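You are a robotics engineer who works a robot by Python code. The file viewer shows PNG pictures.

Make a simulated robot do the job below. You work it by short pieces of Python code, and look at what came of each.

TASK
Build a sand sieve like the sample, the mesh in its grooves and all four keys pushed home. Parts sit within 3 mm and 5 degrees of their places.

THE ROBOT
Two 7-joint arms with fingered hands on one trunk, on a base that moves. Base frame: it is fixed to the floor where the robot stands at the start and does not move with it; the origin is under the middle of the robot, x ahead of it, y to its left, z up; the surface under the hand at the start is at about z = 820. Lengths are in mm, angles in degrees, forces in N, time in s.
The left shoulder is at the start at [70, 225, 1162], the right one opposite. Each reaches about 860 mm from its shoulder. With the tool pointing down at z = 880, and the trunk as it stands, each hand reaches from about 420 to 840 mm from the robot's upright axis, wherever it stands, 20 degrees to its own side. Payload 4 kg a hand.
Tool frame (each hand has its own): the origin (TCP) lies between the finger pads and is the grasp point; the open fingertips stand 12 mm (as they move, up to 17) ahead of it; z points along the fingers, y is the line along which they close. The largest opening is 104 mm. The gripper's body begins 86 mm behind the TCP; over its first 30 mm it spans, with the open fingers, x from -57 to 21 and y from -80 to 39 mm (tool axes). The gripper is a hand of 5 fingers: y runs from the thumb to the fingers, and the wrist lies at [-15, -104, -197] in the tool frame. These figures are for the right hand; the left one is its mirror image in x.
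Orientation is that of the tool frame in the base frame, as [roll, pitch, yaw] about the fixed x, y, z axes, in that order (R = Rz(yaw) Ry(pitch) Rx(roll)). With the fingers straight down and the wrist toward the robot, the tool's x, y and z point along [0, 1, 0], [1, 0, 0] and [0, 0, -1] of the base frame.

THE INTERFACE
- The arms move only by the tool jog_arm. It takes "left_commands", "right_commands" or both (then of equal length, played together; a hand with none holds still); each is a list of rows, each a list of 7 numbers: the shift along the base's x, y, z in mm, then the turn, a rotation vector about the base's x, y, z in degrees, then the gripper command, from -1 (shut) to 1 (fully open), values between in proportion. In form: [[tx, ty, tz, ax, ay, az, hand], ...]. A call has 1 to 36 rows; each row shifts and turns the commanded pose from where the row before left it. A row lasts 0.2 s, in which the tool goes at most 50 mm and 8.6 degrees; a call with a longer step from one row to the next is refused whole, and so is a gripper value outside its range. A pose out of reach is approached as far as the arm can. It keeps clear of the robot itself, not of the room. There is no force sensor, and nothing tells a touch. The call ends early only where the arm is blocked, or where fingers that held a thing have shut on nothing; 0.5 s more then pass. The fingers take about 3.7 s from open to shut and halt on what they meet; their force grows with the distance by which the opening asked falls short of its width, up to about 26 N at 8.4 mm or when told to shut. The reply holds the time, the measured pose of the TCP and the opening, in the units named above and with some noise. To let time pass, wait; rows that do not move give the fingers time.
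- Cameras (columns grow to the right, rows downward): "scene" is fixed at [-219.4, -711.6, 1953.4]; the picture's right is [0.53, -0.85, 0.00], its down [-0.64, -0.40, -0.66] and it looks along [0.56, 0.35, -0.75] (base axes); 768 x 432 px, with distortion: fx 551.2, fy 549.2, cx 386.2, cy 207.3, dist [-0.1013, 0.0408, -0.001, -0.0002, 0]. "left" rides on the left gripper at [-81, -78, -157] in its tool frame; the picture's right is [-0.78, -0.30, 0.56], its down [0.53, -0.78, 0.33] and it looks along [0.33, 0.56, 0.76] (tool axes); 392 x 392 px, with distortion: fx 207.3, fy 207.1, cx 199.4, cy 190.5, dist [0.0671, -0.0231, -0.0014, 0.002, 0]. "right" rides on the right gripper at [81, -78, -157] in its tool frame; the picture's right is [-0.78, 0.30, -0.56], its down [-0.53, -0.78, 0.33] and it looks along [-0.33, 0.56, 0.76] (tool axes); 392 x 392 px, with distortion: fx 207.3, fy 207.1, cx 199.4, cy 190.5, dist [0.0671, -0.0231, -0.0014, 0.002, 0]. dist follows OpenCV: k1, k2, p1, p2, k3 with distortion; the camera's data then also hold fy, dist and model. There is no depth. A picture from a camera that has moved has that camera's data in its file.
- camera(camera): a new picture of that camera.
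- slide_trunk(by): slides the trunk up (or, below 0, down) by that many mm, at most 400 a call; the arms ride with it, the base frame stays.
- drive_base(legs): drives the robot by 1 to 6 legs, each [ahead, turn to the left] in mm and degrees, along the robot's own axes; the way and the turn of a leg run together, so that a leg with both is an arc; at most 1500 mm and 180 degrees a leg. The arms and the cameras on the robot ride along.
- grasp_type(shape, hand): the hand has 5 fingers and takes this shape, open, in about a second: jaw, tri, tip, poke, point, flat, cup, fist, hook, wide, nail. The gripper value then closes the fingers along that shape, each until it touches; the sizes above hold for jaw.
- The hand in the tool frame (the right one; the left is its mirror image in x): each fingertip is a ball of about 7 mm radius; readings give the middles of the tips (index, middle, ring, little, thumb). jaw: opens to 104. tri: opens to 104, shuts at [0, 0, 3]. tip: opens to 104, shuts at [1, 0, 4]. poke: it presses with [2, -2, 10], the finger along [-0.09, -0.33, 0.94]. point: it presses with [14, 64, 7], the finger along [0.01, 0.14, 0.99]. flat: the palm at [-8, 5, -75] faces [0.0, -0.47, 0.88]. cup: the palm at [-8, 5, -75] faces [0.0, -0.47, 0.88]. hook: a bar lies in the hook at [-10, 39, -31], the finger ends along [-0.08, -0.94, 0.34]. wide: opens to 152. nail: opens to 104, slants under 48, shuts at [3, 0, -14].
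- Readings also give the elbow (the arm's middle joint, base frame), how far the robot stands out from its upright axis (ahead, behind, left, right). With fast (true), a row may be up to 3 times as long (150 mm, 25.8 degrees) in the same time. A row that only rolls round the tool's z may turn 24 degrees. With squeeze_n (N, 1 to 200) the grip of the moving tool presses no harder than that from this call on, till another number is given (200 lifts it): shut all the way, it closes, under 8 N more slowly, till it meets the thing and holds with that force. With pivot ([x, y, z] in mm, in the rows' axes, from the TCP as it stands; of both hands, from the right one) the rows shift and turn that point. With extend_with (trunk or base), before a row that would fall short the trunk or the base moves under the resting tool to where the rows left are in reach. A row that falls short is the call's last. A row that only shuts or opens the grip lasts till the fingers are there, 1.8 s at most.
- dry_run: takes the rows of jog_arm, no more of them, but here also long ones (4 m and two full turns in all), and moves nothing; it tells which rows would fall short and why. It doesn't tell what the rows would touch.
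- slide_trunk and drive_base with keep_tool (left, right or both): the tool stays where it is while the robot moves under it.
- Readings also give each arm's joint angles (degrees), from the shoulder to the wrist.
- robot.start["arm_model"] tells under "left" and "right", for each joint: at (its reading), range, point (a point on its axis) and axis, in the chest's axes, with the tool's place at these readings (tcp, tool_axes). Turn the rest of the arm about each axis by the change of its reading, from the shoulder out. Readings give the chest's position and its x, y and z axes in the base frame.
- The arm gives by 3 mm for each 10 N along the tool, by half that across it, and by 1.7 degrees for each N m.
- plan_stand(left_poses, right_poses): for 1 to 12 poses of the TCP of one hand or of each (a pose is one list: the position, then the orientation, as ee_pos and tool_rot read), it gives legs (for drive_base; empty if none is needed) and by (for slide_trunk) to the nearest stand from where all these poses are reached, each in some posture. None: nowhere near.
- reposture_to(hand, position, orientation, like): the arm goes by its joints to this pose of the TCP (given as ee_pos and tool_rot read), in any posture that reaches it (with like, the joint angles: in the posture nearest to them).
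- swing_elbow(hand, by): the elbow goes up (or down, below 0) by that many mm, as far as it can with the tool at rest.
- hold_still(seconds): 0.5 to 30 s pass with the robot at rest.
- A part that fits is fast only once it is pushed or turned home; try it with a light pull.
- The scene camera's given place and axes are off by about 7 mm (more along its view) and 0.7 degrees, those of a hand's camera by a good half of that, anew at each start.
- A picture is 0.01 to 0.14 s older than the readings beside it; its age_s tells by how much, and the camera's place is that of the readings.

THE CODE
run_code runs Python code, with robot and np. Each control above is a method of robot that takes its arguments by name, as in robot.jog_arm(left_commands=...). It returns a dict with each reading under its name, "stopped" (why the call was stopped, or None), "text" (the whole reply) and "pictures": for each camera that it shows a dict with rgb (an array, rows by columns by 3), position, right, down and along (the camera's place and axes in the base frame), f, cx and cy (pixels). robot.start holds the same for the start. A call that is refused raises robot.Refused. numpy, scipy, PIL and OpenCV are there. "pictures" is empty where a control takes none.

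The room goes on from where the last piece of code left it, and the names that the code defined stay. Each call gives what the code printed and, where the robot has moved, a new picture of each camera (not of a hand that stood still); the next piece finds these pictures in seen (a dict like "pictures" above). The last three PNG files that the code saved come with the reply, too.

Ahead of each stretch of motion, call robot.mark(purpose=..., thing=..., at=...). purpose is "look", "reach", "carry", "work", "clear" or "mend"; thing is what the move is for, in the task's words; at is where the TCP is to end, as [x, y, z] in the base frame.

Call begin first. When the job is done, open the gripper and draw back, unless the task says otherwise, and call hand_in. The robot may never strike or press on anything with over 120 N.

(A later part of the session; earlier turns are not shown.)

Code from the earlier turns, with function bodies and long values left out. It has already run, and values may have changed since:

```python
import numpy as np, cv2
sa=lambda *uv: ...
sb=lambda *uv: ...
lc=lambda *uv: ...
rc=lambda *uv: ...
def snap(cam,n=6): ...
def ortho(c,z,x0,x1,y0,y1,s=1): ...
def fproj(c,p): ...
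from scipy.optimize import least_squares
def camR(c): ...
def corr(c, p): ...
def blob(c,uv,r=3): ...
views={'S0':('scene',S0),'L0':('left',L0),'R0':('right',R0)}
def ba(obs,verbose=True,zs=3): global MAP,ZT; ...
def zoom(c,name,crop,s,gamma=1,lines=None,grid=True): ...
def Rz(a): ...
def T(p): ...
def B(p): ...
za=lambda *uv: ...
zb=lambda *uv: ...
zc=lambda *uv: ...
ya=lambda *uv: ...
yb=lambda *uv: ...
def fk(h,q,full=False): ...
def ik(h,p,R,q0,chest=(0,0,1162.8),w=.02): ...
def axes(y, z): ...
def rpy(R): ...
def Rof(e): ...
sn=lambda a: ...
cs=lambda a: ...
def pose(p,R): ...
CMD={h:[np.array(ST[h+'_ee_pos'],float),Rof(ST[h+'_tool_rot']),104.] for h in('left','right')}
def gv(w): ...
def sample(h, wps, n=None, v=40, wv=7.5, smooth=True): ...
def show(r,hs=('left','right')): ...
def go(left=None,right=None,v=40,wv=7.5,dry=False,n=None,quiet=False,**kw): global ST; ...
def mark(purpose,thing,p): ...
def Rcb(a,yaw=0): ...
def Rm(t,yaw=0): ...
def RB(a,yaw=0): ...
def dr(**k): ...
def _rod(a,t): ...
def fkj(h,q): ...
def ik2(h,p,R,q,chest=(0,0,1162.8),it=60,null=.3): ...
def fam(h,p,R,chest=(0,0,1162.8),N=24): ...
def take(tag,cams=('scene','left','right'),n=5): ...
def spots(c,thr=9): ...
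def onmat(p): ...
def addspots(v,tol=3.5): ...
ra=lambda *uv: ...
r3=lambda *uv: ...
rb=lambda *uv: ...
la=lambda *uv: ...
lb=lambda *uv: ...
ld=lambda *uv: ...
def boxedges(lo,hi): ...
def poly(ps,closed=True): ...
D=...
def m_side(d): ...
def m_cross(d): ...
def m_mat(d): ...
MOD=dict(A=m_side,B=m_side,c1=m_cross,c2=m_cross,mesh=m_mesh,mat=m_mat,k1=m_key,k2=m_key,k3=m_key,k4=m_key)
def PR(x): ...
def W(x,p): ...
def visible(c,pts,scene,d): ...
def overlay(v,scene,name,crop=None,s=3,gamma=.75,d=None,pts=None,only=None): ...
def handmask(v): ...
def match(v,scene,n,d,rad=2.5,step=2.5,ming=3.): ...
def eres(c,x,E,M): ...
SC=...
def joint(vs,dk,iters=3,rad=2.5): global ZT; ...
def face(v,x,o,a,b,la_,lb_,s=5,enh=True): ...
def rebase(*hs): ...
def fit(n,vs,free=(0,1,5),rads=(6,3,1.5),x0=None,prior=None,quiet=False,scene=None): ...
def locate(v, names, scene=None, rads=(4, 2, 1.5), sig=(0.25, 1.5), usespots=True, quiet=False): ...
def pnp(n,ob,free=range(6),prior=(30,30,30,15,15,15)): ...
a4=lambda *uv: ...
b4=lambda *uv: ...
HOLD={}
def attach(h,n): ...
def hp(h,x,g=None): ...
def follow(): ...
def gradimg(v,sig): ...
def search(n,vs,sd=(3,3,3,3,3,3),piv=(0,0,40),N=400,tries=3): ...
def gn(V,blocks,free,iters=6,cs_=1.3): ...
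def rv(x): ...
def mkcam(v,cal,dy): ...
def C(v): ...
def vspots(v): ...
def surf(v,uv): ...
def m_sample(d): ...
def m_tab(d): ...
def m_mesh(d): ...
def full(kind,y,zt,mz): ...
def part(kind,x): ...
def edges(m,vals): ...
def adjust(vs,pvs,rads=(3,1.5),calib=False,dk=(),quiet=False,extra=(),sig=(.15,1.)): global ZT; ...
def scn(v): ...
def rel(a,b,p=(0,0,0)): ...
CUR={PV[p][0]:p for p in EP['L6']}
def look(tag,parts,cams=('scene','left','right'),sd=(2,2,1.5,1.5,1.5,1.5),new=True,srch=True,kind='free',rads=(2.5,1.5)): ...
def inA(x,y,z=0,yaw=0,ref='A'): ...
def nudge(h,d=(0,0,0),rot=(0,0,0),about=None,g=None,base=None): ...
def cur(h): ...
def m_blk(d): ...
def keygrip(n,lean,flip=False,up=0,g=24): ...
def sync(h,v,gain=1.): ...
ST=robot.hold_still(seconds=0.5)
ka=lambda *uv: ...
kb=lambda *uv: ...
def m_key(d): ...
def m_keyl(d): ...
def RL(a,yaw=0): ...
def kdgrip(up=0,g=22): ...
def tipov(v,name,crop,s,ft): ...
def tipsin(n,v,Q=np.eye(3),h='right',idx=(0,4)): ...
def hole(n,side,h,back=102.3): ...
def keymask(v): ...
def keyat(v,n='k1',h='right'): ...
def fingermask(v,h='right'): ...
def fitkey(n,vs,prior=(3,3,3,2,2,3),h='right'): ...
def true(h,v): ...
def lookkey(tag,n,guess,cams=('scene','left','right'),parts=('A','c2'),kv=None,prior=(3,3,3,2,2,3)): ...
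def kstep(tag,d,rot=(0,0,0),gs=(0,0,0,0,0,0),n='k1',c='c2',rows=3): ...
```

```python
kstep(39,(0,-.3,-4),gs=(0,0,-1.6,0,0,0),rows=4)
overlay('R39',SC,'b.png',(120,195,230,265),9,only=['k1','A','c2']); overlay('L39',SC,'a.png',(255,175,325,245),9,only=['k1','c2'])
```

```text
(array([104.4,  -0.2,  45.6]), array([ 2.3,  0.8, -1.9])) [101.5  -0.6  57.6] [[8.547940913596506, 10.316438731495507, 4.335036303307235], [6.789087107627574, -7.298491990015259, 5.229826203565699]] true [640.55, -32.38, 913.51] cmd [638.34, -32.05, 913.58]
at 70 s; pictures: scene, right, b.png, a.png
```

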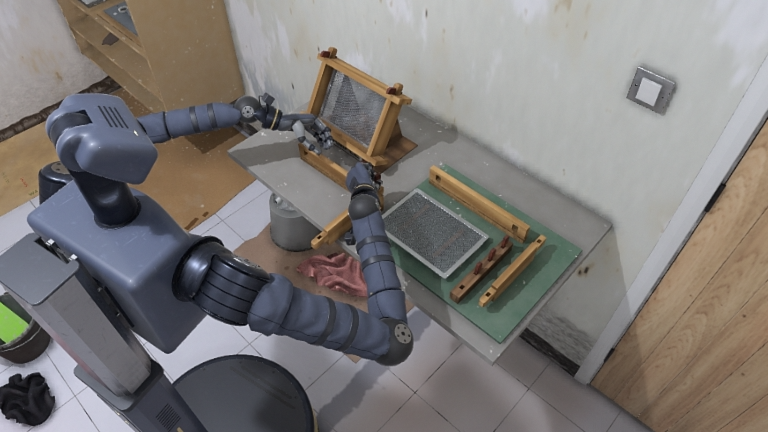

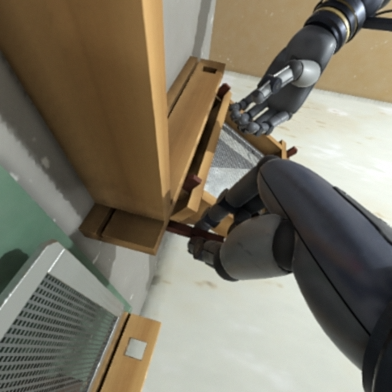

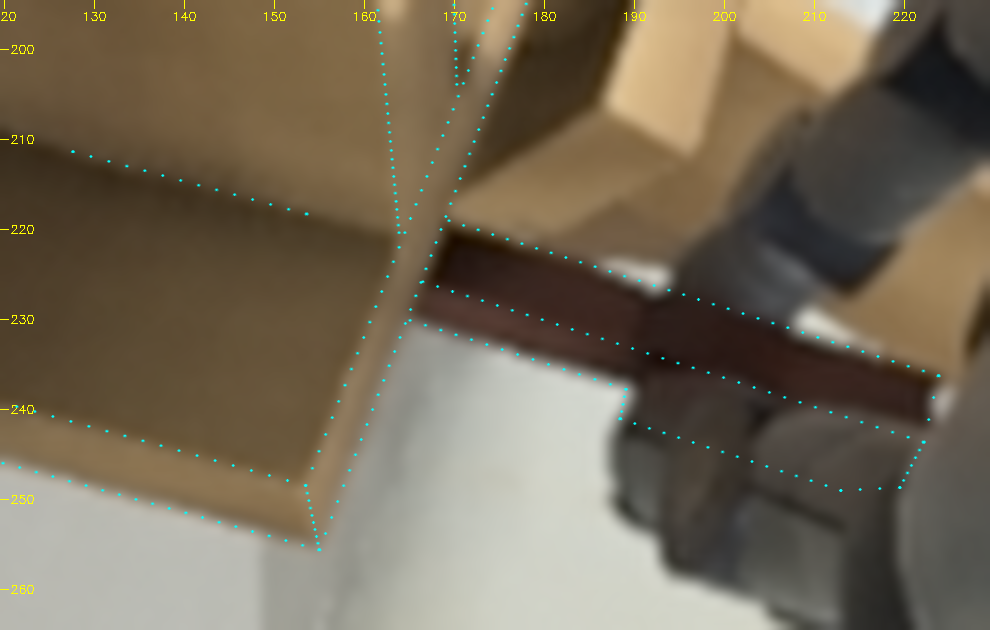

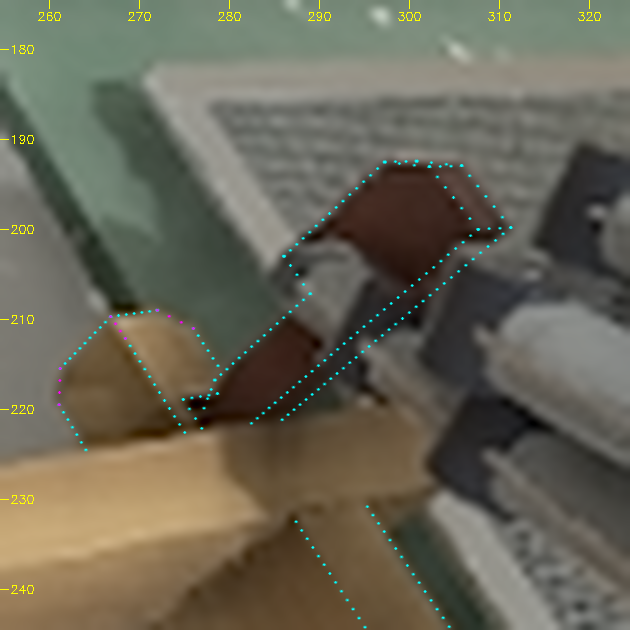

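```python
kstep(40,(-.3,.8,-16),gs=(0,.8,-15.5,-1,0,0),rows=6)
overlay('R40',SC,'b.png',(140,195,240,265),9,only=['k1','A','c2']); overlay('L40',SC,'a.png',(255,175,325,245),9,only=['k1','c2'])
```

```text
(array([104.5,   1.2,  29.4]), array([ 1.2,  0.6, -2.9])) [101.6   1.1  41.4] [[8.106149052800502, 10.28767857003095, 4.3906788525865], [6.660821763827516, -7.366514399206362, 5.039138282837553]] true [640.09, -30.68, 897.11] cmd [638.04, -31.25, 897.58]
at 71 s; pictures: scene, right, b.png, a.png
```

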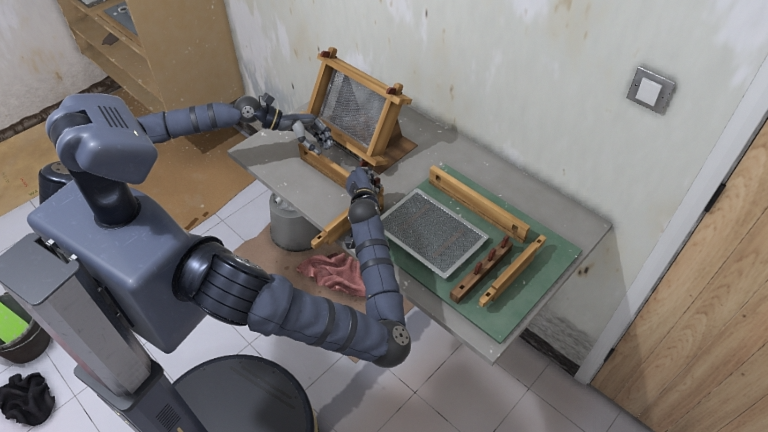

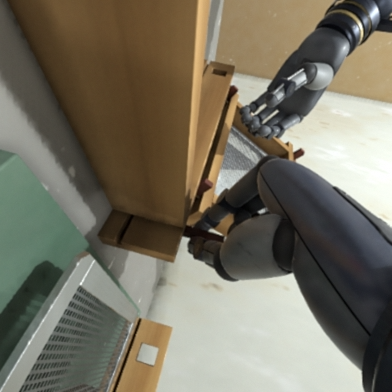

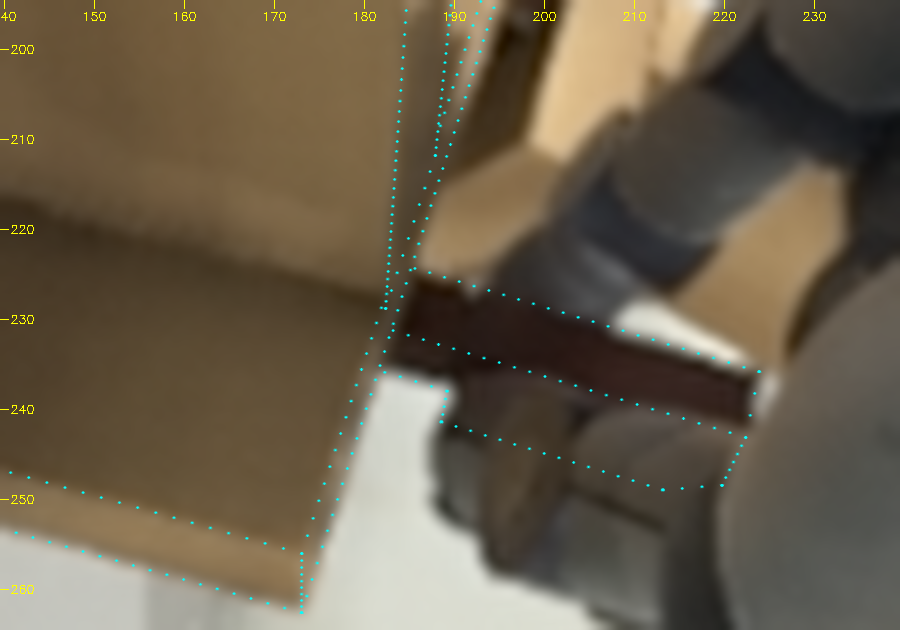

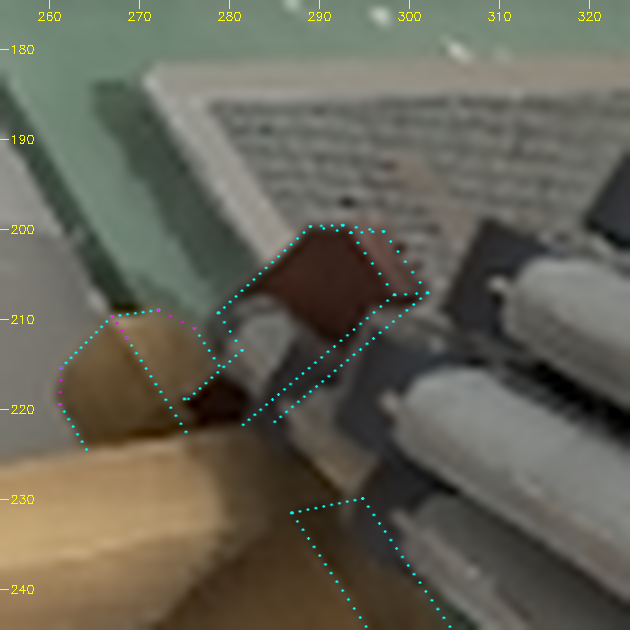

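```python
HOLD.pop('right',None)
go(right=[(None,None,17)],n=1,quiet=True)
CUR.pop('k1'); look(41,['A','c2'],srch=False); print(ST['right_fingertips'])
overlay('R41',SC,'b.png',(140,195,240,265),9,only=['k1','A','c2']); overlay('L41',SC,'a.png',(255,175,325,245),9,only=['k1','c2'])
```

```text
L41 [0.12, 0.01, -0.01, -0.05, -3.07, 1.22]; R41 [0.03, -0.04, -0.0, 1.85, 0.53, -0.43]; 
A_41 [624.15, 94.95, 824.02, -0.09, 0.29, 1.22] sd [0.2, 0.15, 0.31, 0.12, 0.2, 0.07] [('S41', 48, 0.08), ('L41', 70, 0.11), ('R41', 79, 0.13)]
c2_41 [534.51, -36.44, 824.23, 0.17, -0.03, 2.05] sd [0.2, 0.1, 0.11, 0.14, 0.07, 0.09] [('S41', 33, 0.11), ('L41', 122, 0.06), ('R41', 84, 0.09)]
[[-0.1, 15.8, 3.4], [-8.4, -4.2, -50.1], [-25.4, -5.5, -57.3], [-35.7, -7.8, -61.6], [0.3, -17.2, 3.1]]
at 73 s; pictures: scene, right, b.png, a.png
```

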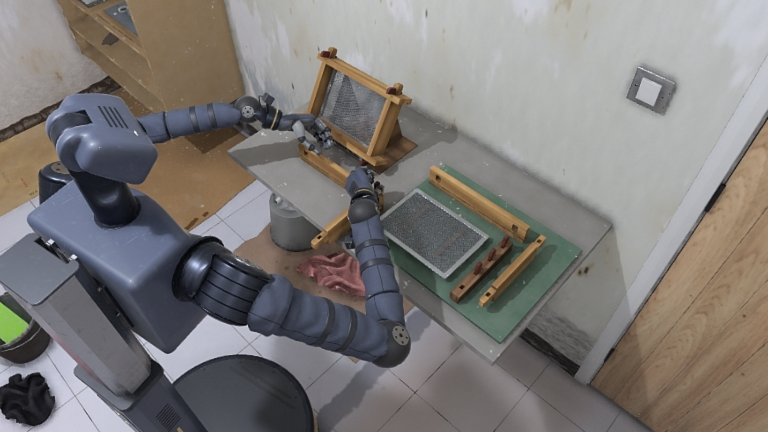

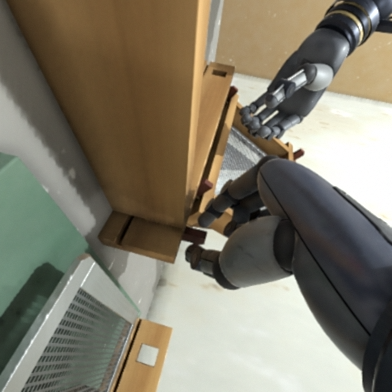

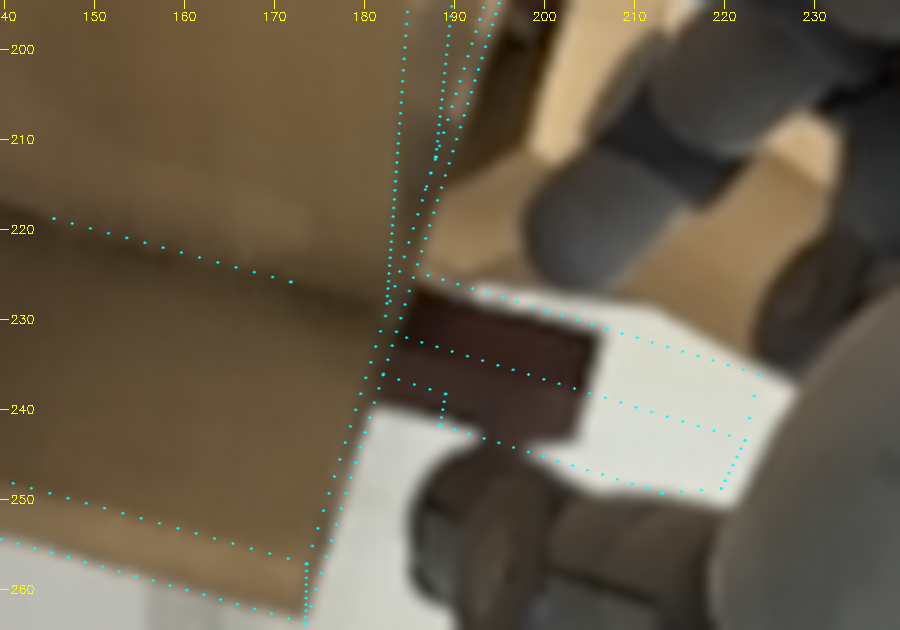

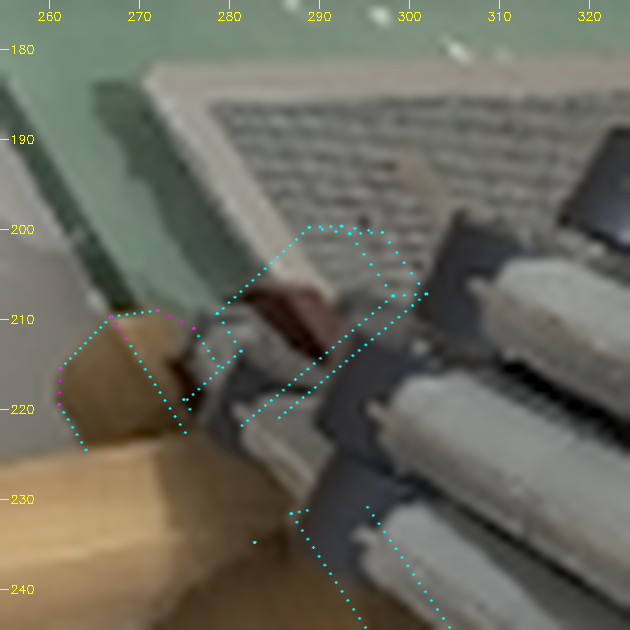

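```python
SC['k1']=SC['k1']+[0,-.5,-15.3,-1,0,0]; fitkey('k1',['L41','R41'],(1,1,3,1,1,1)); print('before',rel('c2','k1'))
go(right=[nudge('right',(-1.2,-.6,0))],n=1,quiet=True,squeeze_n=14)
go(right=[(None,None,0)],n=1,quiet=True,squeeze_n=14); print(ST['right_fingertips'])
kstep(42,(0,0,-5),gs=(0,0,-.3,0,0,0),rows=4); print(rel('c2','k1'),SC['c2'],SC['A'],rel('A','c2',(131,0,39)))
overlay('R42',SC,'b.png',(140,195,240,265),9,only=['k1','A','c2']); overlay('L42',SC,'a.png',(255,175,325,245),9,only=['k1','c2'])
```

```text
k1 [636.53, -33.29, 873.91, 0.15, 0.42, 2.82] sd [1.04, 0.58, 0.31, 0.92, 0.97, 1.25] {'R41': (23, 0.09)}
before (array([102.1,  -0.4,  49.6]), array([-0. ,  0.5,  0.8]))
[[1.0, 8.2, 3.4], [-7.8, -3.8, -52.4], [-24.9, -7.0, -60.7], [-35.2, -6.4, -67.2], [-0.4, -7.9, 2.4]]
(array([104.4,   1.3,  13.1]), array([ 0. ,  0.3, -1. ])) [101.4   1.3  25.2] [[5.255653326321183, 9.25248301321741, 20.167128267616036], [6.410137398662101, -6.729036301207368, 21.887072141519624]] true [638.82, -31.47, 895.12] cmd [636.84, -31.85, 892.58]
(array([101.5,   1.3,  49.2]), array([ 0. ,  0.3, -1. ])) [534.3 -36.5 823.5   0.2  -0.1   1.8] [624.2  95.1 823.9   0.2  -0.3   1.3] (array([  38.1, -128.5,   39.1]), array([-0. ,  0.2,  0.4]))
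at 76 s; pictures: scene, right, b.png, a.png
```

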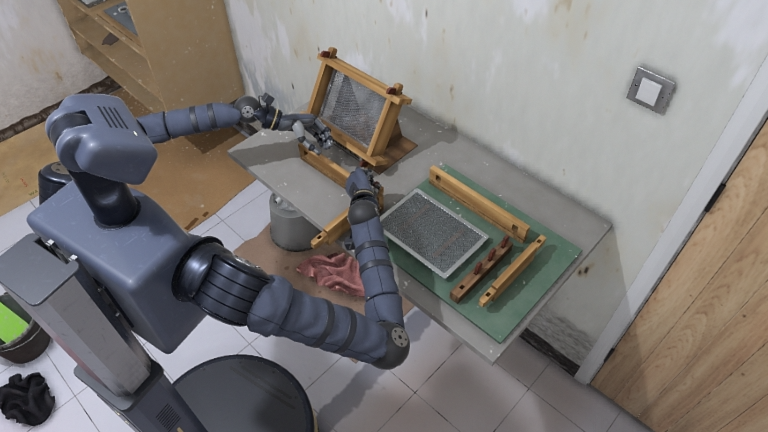

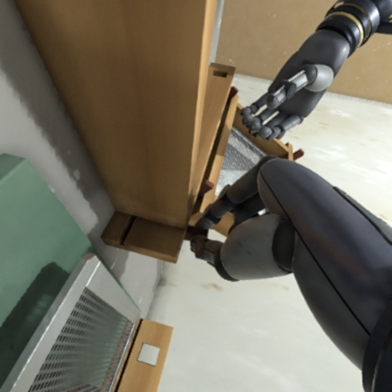

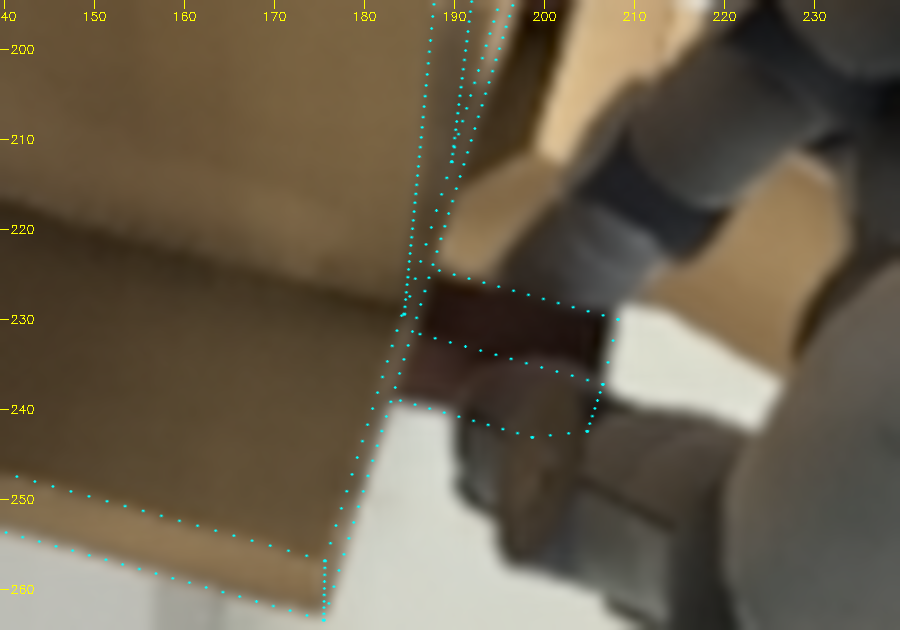

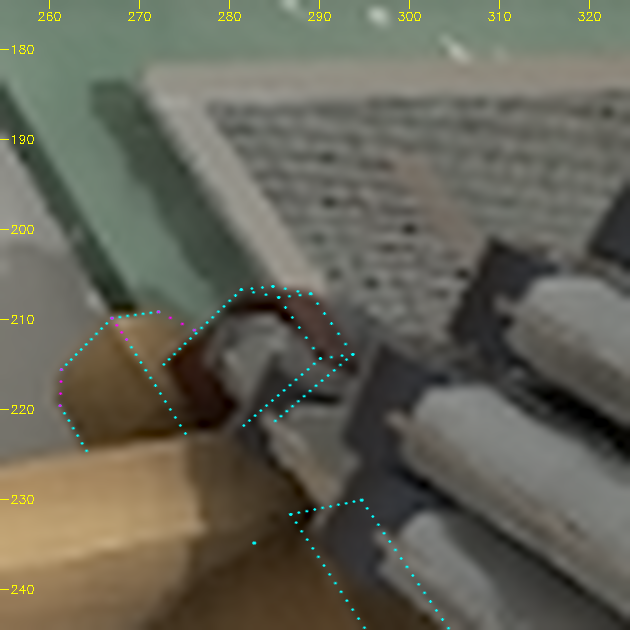

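```python
kstep(43,(0,0,8.5),gs=(0,0,2.6,0,0,0),rows=4); print(rel('c2','k1'),SC['k1'],SC['c2'],SC['A'],rel('A','c2',(131,0,39)))
overlay('R43',SC,'b.png',(90,175,240,275),7,only=['k1','A','c2']); overlay('L43',SC,'a.png',(255,175,325,245),9,only=['k1','c2','A'])
```

```text
(array([104.6,   0.3,  17.5]), array([ 0. , -0.2, -1.1])) [101.4   0.3  29.5] [[5.52692263794989, 9.452840263785502, 20.469732660996982], [5.110462502810832, -6.728723655207502, 21.097068369675412]] true [638.67, -31.55, 900.47] cmd [636.84, -31.85, 901.08]
(array([101.4,   0.3,  53.5]), array([ 0. , -0.2, -1.1])) [635.4 -32.6 877.9  -0.   -0.3   0.8] [534.2 -36.3 824.2  -0.   -0.1   1.9] [624.1  95.  824.3  -0.1  -0.2   1.2] (array([  38.4, -127.8,   38.9]), array([0. , 0.1, 0.7]))
at 77 s; pictures: scene, right, b.png, a.png
```

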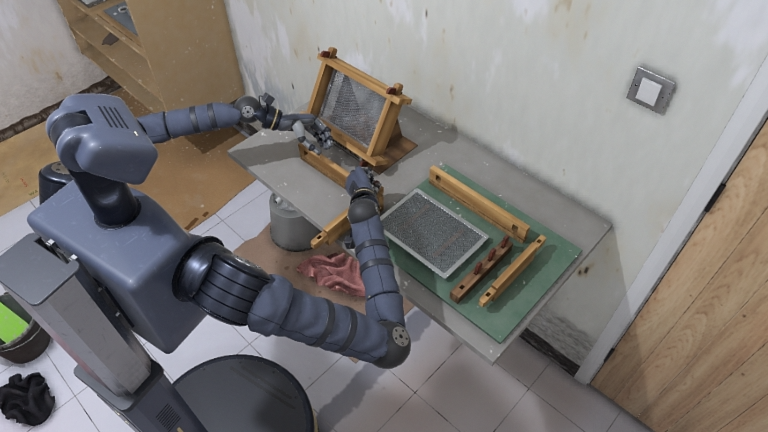

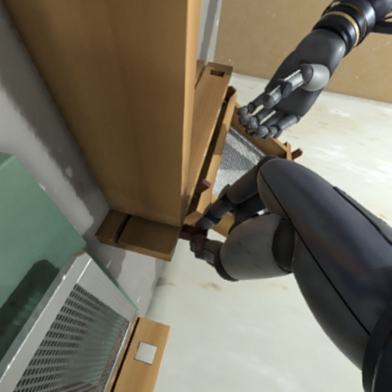

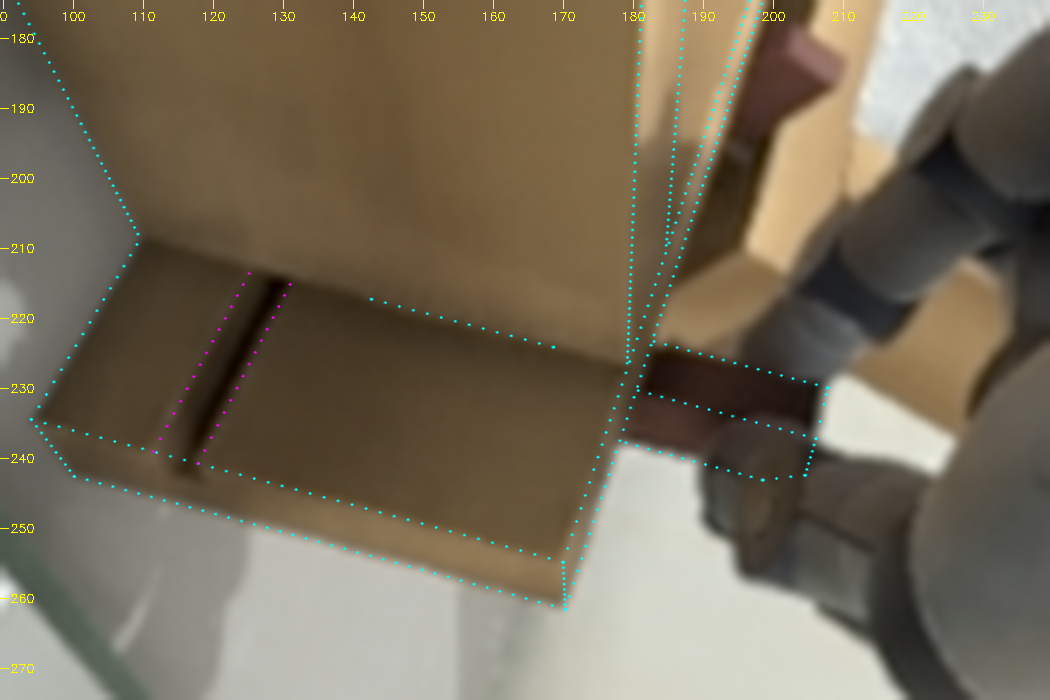

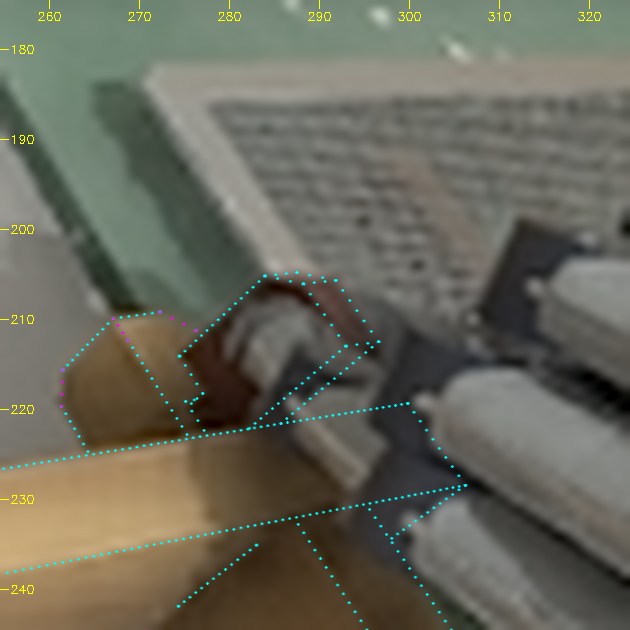

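```python
def compose(a,b): return np.r_[a[:3]+PR(a)@np.array(b[:3],float),rpy(PR(a)@PR(np.array(b,float)))]
MOD['sk']=m_key
res={}
for name,(sx,sy),vs in [('near right',(-1,-128),['L1','L3','L4','L6','L23','R23','R24','R26','R43','R14','R3','S6']),('far right',(1,-128),['L23','R14','R1','R3','L0','S6'])]:
    y=np.array([101.5,sy,49.7])
    for rad in(2,1.5):
        mk=lambda y:compose(SC['sample'],[sx*y[0],y[1],y[2],0,0,0 if sx>0 else 180])
        sc={'sk':mk(y)}; E=m_key(D)[0]; Ms={}
        for v in vs:
            M=match(v,sc,'sk',D,rad)
            if M is not None:
                EA=np.array(E); i=M[:,0].astype(int); z=EA[i,0,2]*(1-M[:,1])+EA[i,1,2]*M[:,1]; M=M[z>12]
                if len(M): Ms[v]=M
        s=least_squares(lambda y:np.concatenate([eres(C(v),mk(y),E,M)/.5 for v,M in Ms.items()]),y,loss='cauchy'); y=s.x
    print(name,y.round(2).tolist(),np.sqrt(np.diag(np.linalg.inv(s.jac.T@s.jac))).round(2).tolist()); res[name]=mk(y)
overlay('R23',{'sk':res['near right']},'a.png',(0,140,100,220),9); overlay('L23',{'sk':res['far right']},'b.png',(215,0,295,60),11)
```

```text
near right [102.1, -128.15, 49.61] [0.12, 0.12, 0.3]
far right [101.31, -127.8, 50.4] [0.3, 0.41, 0.65]
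at 77 s; pictures: a.png, b.png
```

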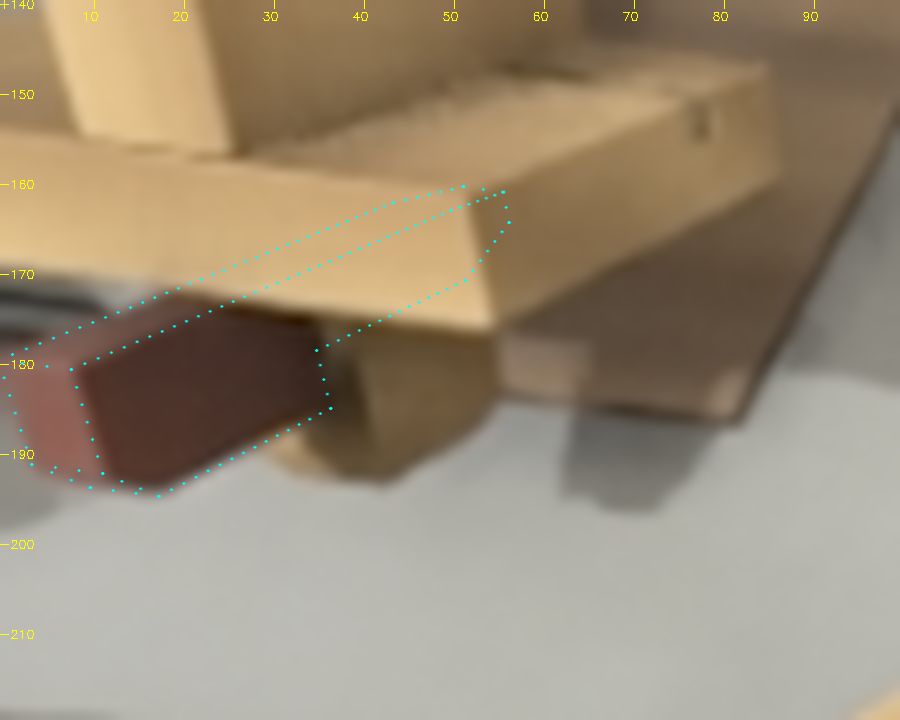

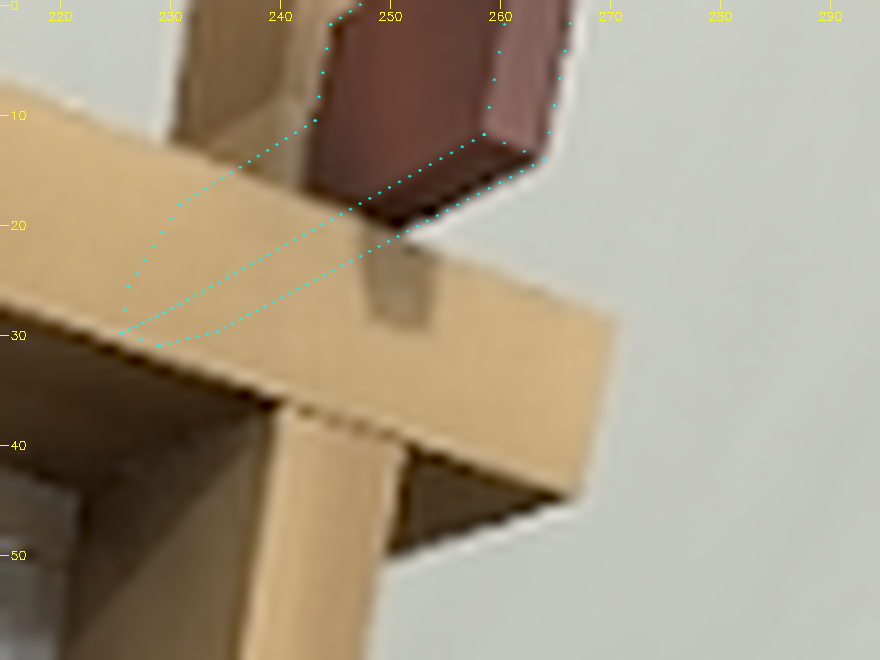

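```python
kstep(44,(0,0,-11),gs=(0,0,-4.2,0,0,0),rows=5); print(rel('c2','k1'),SC['c2'],SC['A'])
kstep(45,(0,0,9),gs=(0,0,2,0,0,0),rows=4); print(rel('c2','k1'),SC['c2'],SC['A'])
```

```text
(array([105.5,   1.4,  12.6]), array([-1.2, -0.5,  0.4])) [102.3   1.6  24.6] [[5.2045456578247755, 9.640696938993386, 19.241298233611943], [6.194441755502178, -6.328514531646106, 20.228410548295063]] true [638.44, -31.33, 894.83] cmd [636.84, -31.85, 890.08]
(array([102. ,   2.1,  48.6]), array([-1.2, -0.5,  0.4])) [533.6 -36.3 825.1   1.1   0.1   1.4] [624.2  95.  824.7   0.1  -0.7   1.2]
(array([106.4,   0.4,  14.9]), array([-0.3, -0.5, -0.3])) [103.2   0.5  26.8] [[5.061042795267254, 10.122493142095529, 20.921991588653533], [4.862611630619804, -5.9639816497968265, 21.983101310929417]] true [638.71, -32.11, 898.31] cmd [636.84, -31.85, 899.08]
(array([103. ,   0.7,  50.8]), array([-0.3, -0.5, -0.3])) [532.5 -36.3 824.9   0.4   0.1   1.6] [624.   94.7 824.7   0.   -0.7   1.2]
at 79 s; pictures: scene
```

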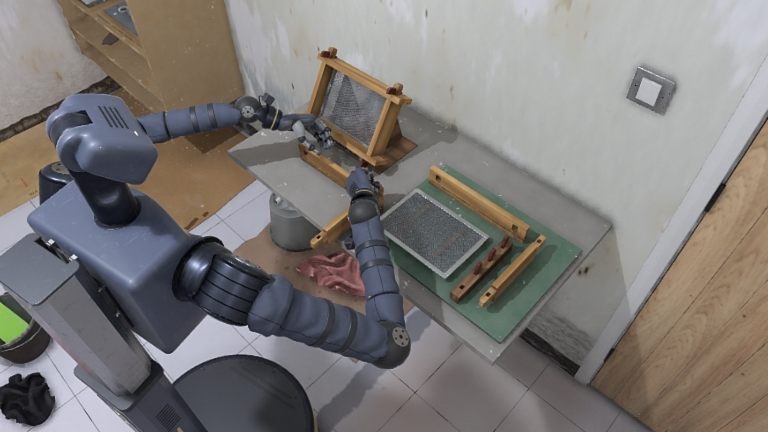

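```python
go(right=[nudge('right',(0,0,-4.5))],n=2,quiet=True)
mark('clear','first key',[620,-60,945])
go(right=[(None,None,24)],n=1,quiet=True)
lookkey(46,'k1',SC['k1']+[0,0,-1.7,0,0,0]); print(rel('c2','k1'),rel('A','c2',(131,0,39)))
up=nudge('right',(-10,0,40))
for a in(0,10,-10):
    print('pick y=-v, lean at place',a); fam('right',[683+a,-453,870],Rcb(a,180)); print(' place'); fam('right',[490-a,223,862],Rcb(a))
    dr(right=[up,([650,-300,960],Rcb(a,-90),30),([683+a,-453,930],Rcb(a,-179),30),([683+a,-453,870],Rcb(a,-180),30)],n=30)
for a in(20,):
    print('pick y=+v',a); fam('right',[670,-453,870],Rcb(a)); print(' place'); fam('right',[500,223,862],Rcb(a,180))
```

```text
L46 [0.09, -0.2, -0.17, -1.36, -4.1, 0.53]; R46 [0.29, -0.17, -0.08, 0.14, 0.67, 1.4]; 
A_46 [624.16, 94.99, 823.87, 0.2, 0.04, 1.26] sd [0.24, 0.16, 0.32, 0.13, 0.2, 0.07] [('S46', 51, 0.07), ('L46', 69, 0.11), ('R46', 77, 0.11)]
c2_46 [532.62, -36.11, 826.39, 1.71, 0.06, 1.86] sd [0.49, 0.21, 0.15, 0.27, 0.1, 0.15] [('S46', 36, 0.22), ('L46', 51, 0.42), ('R46', 77, 0.18)]
k1 [635.39, -32.83, 873.07, 0.23, -0.09, 1.89] sd [0.85, 0.56, 0.34, 1.28, 1.86, 0.99] {'L46': (2, 0.15), 'R46': (23, 0.12)}
(array([102.8,   1.3,  46.8]), array([-1.5, -0.2,  0. ])) (array([  36.6, -128.7,   41.8]), array([1.5, 0. , 0.6]))
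pick y=-v, lean at place 0
    margin  28 [59, 6, 49, 58, -69, -83, 55] elbow [357, -274, 1006]
    margin  16 [63, 51, -57, 58, 34, -99, 101] elbow [270, -472, 1072]
    margin  28 [87, 54, -105, 58, -117, 87, -68] elbow [280, -479, 1148]
    margin  28 [60, 5, 51, 58, 109, 82, -125] elbow [359, -270, 1010]
 place
    margin  34 [74, 11, -85, 80, 82, -52, -13] elbow [385, -270, 1073]
    margin  16 [49, 0, -47, 80, -128, 79, 155] elbow [326, -210, 955]
    every row is in reach
pick y=-v, lean at place 10
    margin  14 [61, 30, -12, 36, -13, -101, 75] elbow [331, -388, 1043]
    margin  32 [73, 10, 67, 36, -96, -80, 60] elbow [380, -298, 1075]
    margin  22 [81, 43, -91, 36, 56, -93, 94] elbow [323, -433, 1121]
    margin  25 [85, 42, -106, 36, -112, 90, -84] elbow [327, -431, 1137]
    margin  31 [83, 8, 98, 36, 50, 71, -115] elbow [391, -292, 1119]
 place
    margin  35 [72, 12, -86, 89, 64, -53, -2] elbow [382, -277, 1066]
    margin  35 [79, 12, -94, 89, 68, -46, 1] elbow [390, -277, 1099]
    margin  16 [43, 0, -48, 89, -140, 79, 156] elbow [307, -209, 933]
    every row is in reach
pick y=-v, lean at place -10
    margin  27 [46, 9, 35, 73, -48, -88, 59] elbow [313, -289, 948]
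    margin  25 [69, 62, -77, 73, 45, -90, 119] elbow [232, -507, 1106]
    margin   2 [-64, 135, 17, 73, 87, -59, 133] elbow [292, -453, 1251]
    margin  32 [87, 62, -104, 73, -124, 83, -56] elbow [241, -507, 1149]
    margin   2 [-63, 136, 16, 73, -92, 58, -47] elbow [293, -451, 1253]
    margin  28 [48, 6, 41, 73, 126, 84, -124] elbow [324, -271, 957]
 place
    margin  31 [72, 9, -82, 68, 95, -57, -23] elbow [385, -254, 1067]
    margin  27 [94, 5, -118, 68, -42, 37, 143] elbow [400, -234, 1176]
    every row is in reach
pick y=+v 20
    margin  28 [55, 58, -32, 36, 100, -87, -117] elbow [230, -499, 1070]
    margin  34 [67, 63, -68, 36, -55, 79, 60] elbow [226, -510, 1105]
    margin  19 [87, 31, 115, 36, 108, 96, 27] elbow [343, -410, 1139]
 place
at 81 s; pictures: scene, right
```

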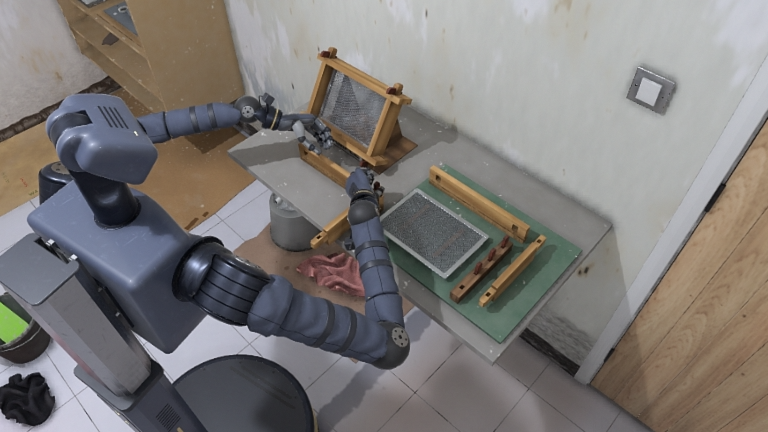

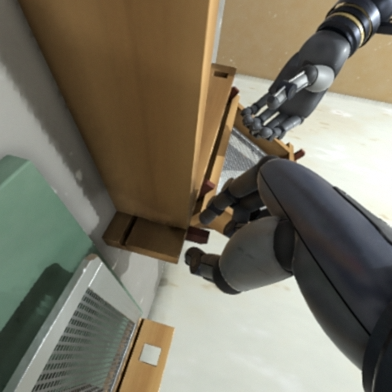

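```python
import inspect
take(47)
zoom(C('S47'),'s.png',(150,60,650,400),2.4,1.0)
zoom(C('L47'),'l.png',(0,0,392,392),2.2,1.0)
zoom(C('R47'),'r.png',(0,0,392,392),2.2,1.0)
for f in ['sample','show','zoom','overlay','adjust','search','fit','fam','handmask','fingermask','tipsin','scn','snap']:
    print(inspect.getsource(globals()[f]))
print(ST['text'])
```

```text
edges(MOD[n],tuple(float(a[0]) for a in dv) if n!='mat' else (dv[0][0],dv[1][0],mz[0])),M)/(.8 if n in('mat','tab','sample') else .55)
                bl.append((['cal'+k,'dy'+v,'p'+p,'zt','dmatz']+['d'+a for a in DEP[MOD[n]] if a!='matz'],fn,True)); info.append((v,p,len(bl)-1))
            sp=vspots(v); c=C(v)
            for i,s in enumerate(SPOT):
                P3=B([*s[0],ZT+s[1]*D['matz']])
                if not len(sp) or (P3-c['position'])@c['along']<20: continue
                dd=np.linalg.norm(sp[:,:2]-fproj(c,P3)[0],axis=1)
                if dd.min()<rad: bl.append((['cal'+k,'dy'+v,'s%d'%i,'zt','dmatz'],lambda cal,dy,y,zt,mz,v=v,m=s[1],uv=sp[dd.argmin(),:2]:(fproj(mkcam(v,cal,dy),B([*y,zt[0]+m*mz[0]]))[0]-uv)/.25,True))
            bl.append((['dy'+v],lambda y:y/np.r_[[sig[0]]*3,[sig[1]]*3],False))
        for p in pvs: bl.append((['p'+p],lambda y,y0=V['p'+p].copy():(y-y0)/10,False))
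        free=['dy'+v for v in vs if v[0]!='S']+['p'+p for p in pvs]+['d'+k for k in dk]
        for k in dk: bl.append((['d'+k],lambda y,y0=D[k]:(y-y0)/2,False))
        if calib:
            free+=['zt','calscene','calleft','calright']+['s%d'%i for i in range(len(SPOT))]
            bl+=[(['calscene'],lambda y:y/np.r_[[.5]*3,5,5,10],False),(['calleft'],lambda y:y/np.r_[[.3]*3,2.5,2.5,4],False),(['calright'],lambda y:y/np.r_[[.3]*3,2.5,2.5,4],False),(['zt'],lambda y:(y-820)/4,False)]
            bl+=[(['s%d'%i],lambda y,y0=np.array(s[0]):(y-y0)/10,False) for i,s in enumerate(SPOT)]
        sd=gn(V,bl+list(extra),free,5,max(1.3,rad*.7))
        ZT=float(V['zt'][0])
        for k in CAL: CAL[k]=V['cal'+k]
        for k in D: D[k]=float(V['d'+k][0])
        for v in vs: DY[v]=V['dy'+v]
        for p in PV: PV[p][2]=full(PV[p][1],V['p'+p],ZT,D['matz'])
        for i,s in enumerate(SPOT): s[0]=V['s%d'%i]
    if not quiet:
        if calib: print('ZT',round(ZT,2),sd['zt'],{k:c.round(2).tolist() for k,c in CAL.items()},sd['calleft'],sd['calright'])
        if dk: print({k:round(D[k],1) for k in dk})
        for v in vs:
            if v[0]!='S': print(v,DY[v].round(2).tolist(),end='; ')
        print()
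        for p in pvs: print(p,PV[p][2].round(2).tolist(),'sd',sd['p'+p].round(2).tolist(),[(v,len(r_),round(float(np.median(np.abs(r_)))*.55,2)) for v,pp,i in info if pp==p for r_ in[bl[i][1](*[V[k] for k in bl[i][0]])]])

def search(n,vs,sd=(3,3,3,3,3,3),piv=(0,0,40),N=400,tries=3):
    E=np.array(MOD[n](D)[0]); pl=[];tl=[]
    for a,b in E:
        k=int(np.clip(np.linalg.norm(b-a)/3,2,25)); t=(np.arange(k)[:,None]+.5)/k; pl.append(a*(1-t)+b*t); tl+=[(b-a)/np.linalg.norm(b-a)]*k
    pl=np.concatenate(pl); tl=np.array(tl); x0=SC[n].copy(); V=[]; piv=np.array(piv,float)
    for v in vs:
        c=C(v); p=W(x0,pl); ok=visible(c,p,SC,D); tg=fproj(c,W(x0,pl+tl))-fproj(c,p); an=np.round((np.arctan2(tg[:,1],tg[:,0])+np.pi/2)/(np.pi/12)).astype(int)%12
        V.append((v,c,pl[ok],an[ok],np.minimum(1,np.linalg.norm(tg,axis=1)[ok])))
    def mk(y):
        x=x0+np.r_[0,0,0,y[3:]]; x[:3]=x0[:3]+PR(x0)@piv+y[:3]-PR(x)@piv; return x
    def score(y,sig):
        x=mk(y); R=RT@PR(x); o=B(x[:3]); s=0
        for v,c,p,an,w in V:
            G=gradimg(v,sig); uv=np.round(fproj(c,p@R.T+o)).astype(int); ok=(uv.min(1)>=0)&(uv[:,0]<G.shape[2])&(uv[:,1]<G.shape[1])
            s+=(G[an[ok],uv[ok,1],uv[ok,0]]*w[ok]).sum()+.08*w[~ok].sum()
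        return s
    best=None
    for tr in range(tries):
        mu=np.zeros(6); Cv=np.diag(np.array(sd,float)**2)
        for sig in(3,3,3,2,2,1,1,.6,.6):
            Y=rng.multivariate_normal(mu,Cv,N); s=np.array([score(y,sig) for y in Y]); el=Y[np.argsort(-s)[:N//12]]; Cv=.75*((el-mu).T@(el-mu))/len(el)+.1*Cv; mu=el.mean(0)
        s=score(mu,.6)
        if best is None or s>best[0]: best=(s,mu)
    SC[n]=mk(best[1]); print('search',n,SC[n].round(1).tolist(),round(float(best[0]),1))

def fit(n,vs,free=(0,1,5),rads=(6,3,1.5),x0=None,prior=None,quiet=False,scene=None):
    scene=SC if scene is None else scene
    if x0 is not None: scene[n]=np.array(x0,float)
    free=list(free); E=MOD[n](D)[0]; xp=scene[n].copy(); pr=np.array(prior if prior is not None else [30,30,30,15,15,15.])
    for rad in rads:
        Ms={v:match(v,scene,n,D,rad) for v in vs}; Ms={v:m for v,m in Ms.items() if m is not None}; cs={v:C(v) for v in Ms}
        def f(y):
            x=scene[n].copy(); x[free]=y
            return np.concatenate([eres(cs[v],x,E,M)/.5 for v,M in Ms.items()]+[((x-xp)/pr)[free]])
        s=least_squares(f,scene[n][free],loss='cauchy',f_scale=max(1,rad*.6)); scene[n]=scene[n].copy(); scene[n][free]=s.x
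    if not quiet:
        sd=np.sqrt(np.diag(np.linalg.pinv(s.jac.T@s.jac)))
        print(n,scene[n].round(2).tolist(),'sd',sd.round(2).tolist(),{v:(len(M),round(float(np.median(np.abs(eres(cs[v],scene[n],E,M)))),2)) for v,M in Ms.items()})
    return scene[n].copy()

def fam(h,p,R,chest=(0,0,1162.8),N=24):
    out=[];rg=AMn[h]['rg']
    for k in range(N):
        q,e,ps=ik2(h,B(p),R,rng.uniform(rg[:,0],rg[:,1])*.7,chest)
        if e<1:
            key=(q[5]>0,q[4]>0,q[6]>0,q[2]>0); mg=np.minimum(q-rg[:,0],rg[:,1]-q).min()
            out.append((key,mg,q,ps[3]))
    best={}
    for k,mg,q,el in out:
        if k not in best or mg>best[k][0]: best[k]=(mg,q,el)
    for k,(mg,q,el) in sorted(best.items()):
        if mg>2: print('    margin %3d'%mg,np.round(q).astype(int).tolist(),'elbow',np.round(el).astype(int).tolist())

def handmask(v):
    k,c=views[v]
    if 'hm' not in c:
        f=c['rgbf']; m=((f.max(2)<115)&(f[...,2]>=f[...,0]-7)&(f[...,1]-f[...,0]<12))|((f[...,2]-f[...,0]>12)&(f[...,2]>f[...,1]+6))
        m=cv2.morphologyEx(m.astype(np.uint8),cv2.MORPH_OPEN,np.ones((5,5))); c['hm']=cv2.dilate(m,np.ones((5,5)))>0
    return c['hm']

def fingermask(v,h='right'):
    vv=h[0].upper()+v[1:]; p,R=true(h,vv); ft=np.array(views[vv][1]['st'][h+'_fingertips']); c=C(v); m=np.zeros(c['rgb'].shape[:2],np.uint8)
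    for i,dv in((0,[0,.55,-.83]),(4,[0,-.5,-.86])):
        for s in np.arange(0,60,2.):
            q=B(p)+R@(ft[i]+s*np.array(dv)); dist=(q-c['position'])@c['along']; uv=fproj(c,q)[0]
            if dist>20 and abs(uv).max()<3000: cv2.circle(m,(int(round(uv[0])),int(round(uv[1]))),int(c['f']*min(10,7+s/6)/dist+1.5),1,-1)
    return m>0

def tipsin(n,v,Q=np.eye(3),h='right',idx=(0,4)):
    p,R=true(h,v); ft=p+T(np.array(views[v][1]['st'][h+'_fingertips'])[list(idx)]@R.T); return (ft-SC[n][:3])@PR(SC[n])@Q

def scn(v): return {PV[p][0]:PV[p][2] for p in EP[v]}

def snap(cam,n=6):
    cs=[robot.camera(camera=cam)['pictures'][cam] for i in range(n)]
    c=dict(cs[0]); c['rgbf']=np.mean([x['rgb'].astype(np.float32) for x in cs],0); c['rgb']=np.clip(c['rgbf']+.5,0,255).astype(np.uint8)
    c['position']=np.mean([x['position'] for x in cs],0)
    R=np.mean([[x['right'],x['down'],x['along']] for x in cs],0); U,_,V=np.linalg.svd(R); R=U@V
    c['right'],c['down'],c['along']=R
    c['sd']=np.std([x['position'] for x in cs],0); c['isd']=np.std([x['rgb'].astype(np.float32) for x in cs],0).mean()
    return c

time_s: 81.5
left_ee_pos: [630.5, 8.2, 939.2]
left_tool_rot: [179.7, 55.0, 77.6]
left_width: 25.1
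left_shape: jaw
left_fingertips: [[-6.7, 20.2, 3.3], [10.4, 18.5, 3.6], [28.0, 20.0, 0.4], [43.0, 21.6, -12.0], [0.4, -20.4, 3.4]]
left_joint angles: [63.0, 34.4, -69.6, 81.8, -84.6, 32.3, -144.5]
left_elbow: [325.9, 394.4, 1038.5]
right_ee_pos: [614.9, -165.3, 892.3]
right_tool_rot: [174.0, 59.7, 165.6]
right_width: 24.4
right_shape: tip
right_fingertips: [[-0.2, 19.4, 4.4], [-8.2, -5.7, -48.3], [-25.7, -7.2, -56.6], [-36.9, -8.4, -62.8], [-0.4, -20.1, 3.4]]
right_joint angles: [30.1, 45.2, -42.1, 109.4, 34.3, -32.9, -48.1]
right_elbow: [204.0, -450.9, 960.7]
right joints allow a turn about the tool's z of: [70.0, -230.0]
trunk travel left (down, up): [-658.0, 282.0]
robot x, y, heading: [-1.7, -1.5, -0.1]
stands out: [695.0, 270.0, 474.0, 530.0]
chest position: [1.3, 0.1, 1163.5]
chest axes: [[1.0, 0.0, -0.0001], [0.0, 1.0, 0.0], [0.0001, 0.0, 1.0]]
at 81 s; pictures: s.png, l.png, r.png
```

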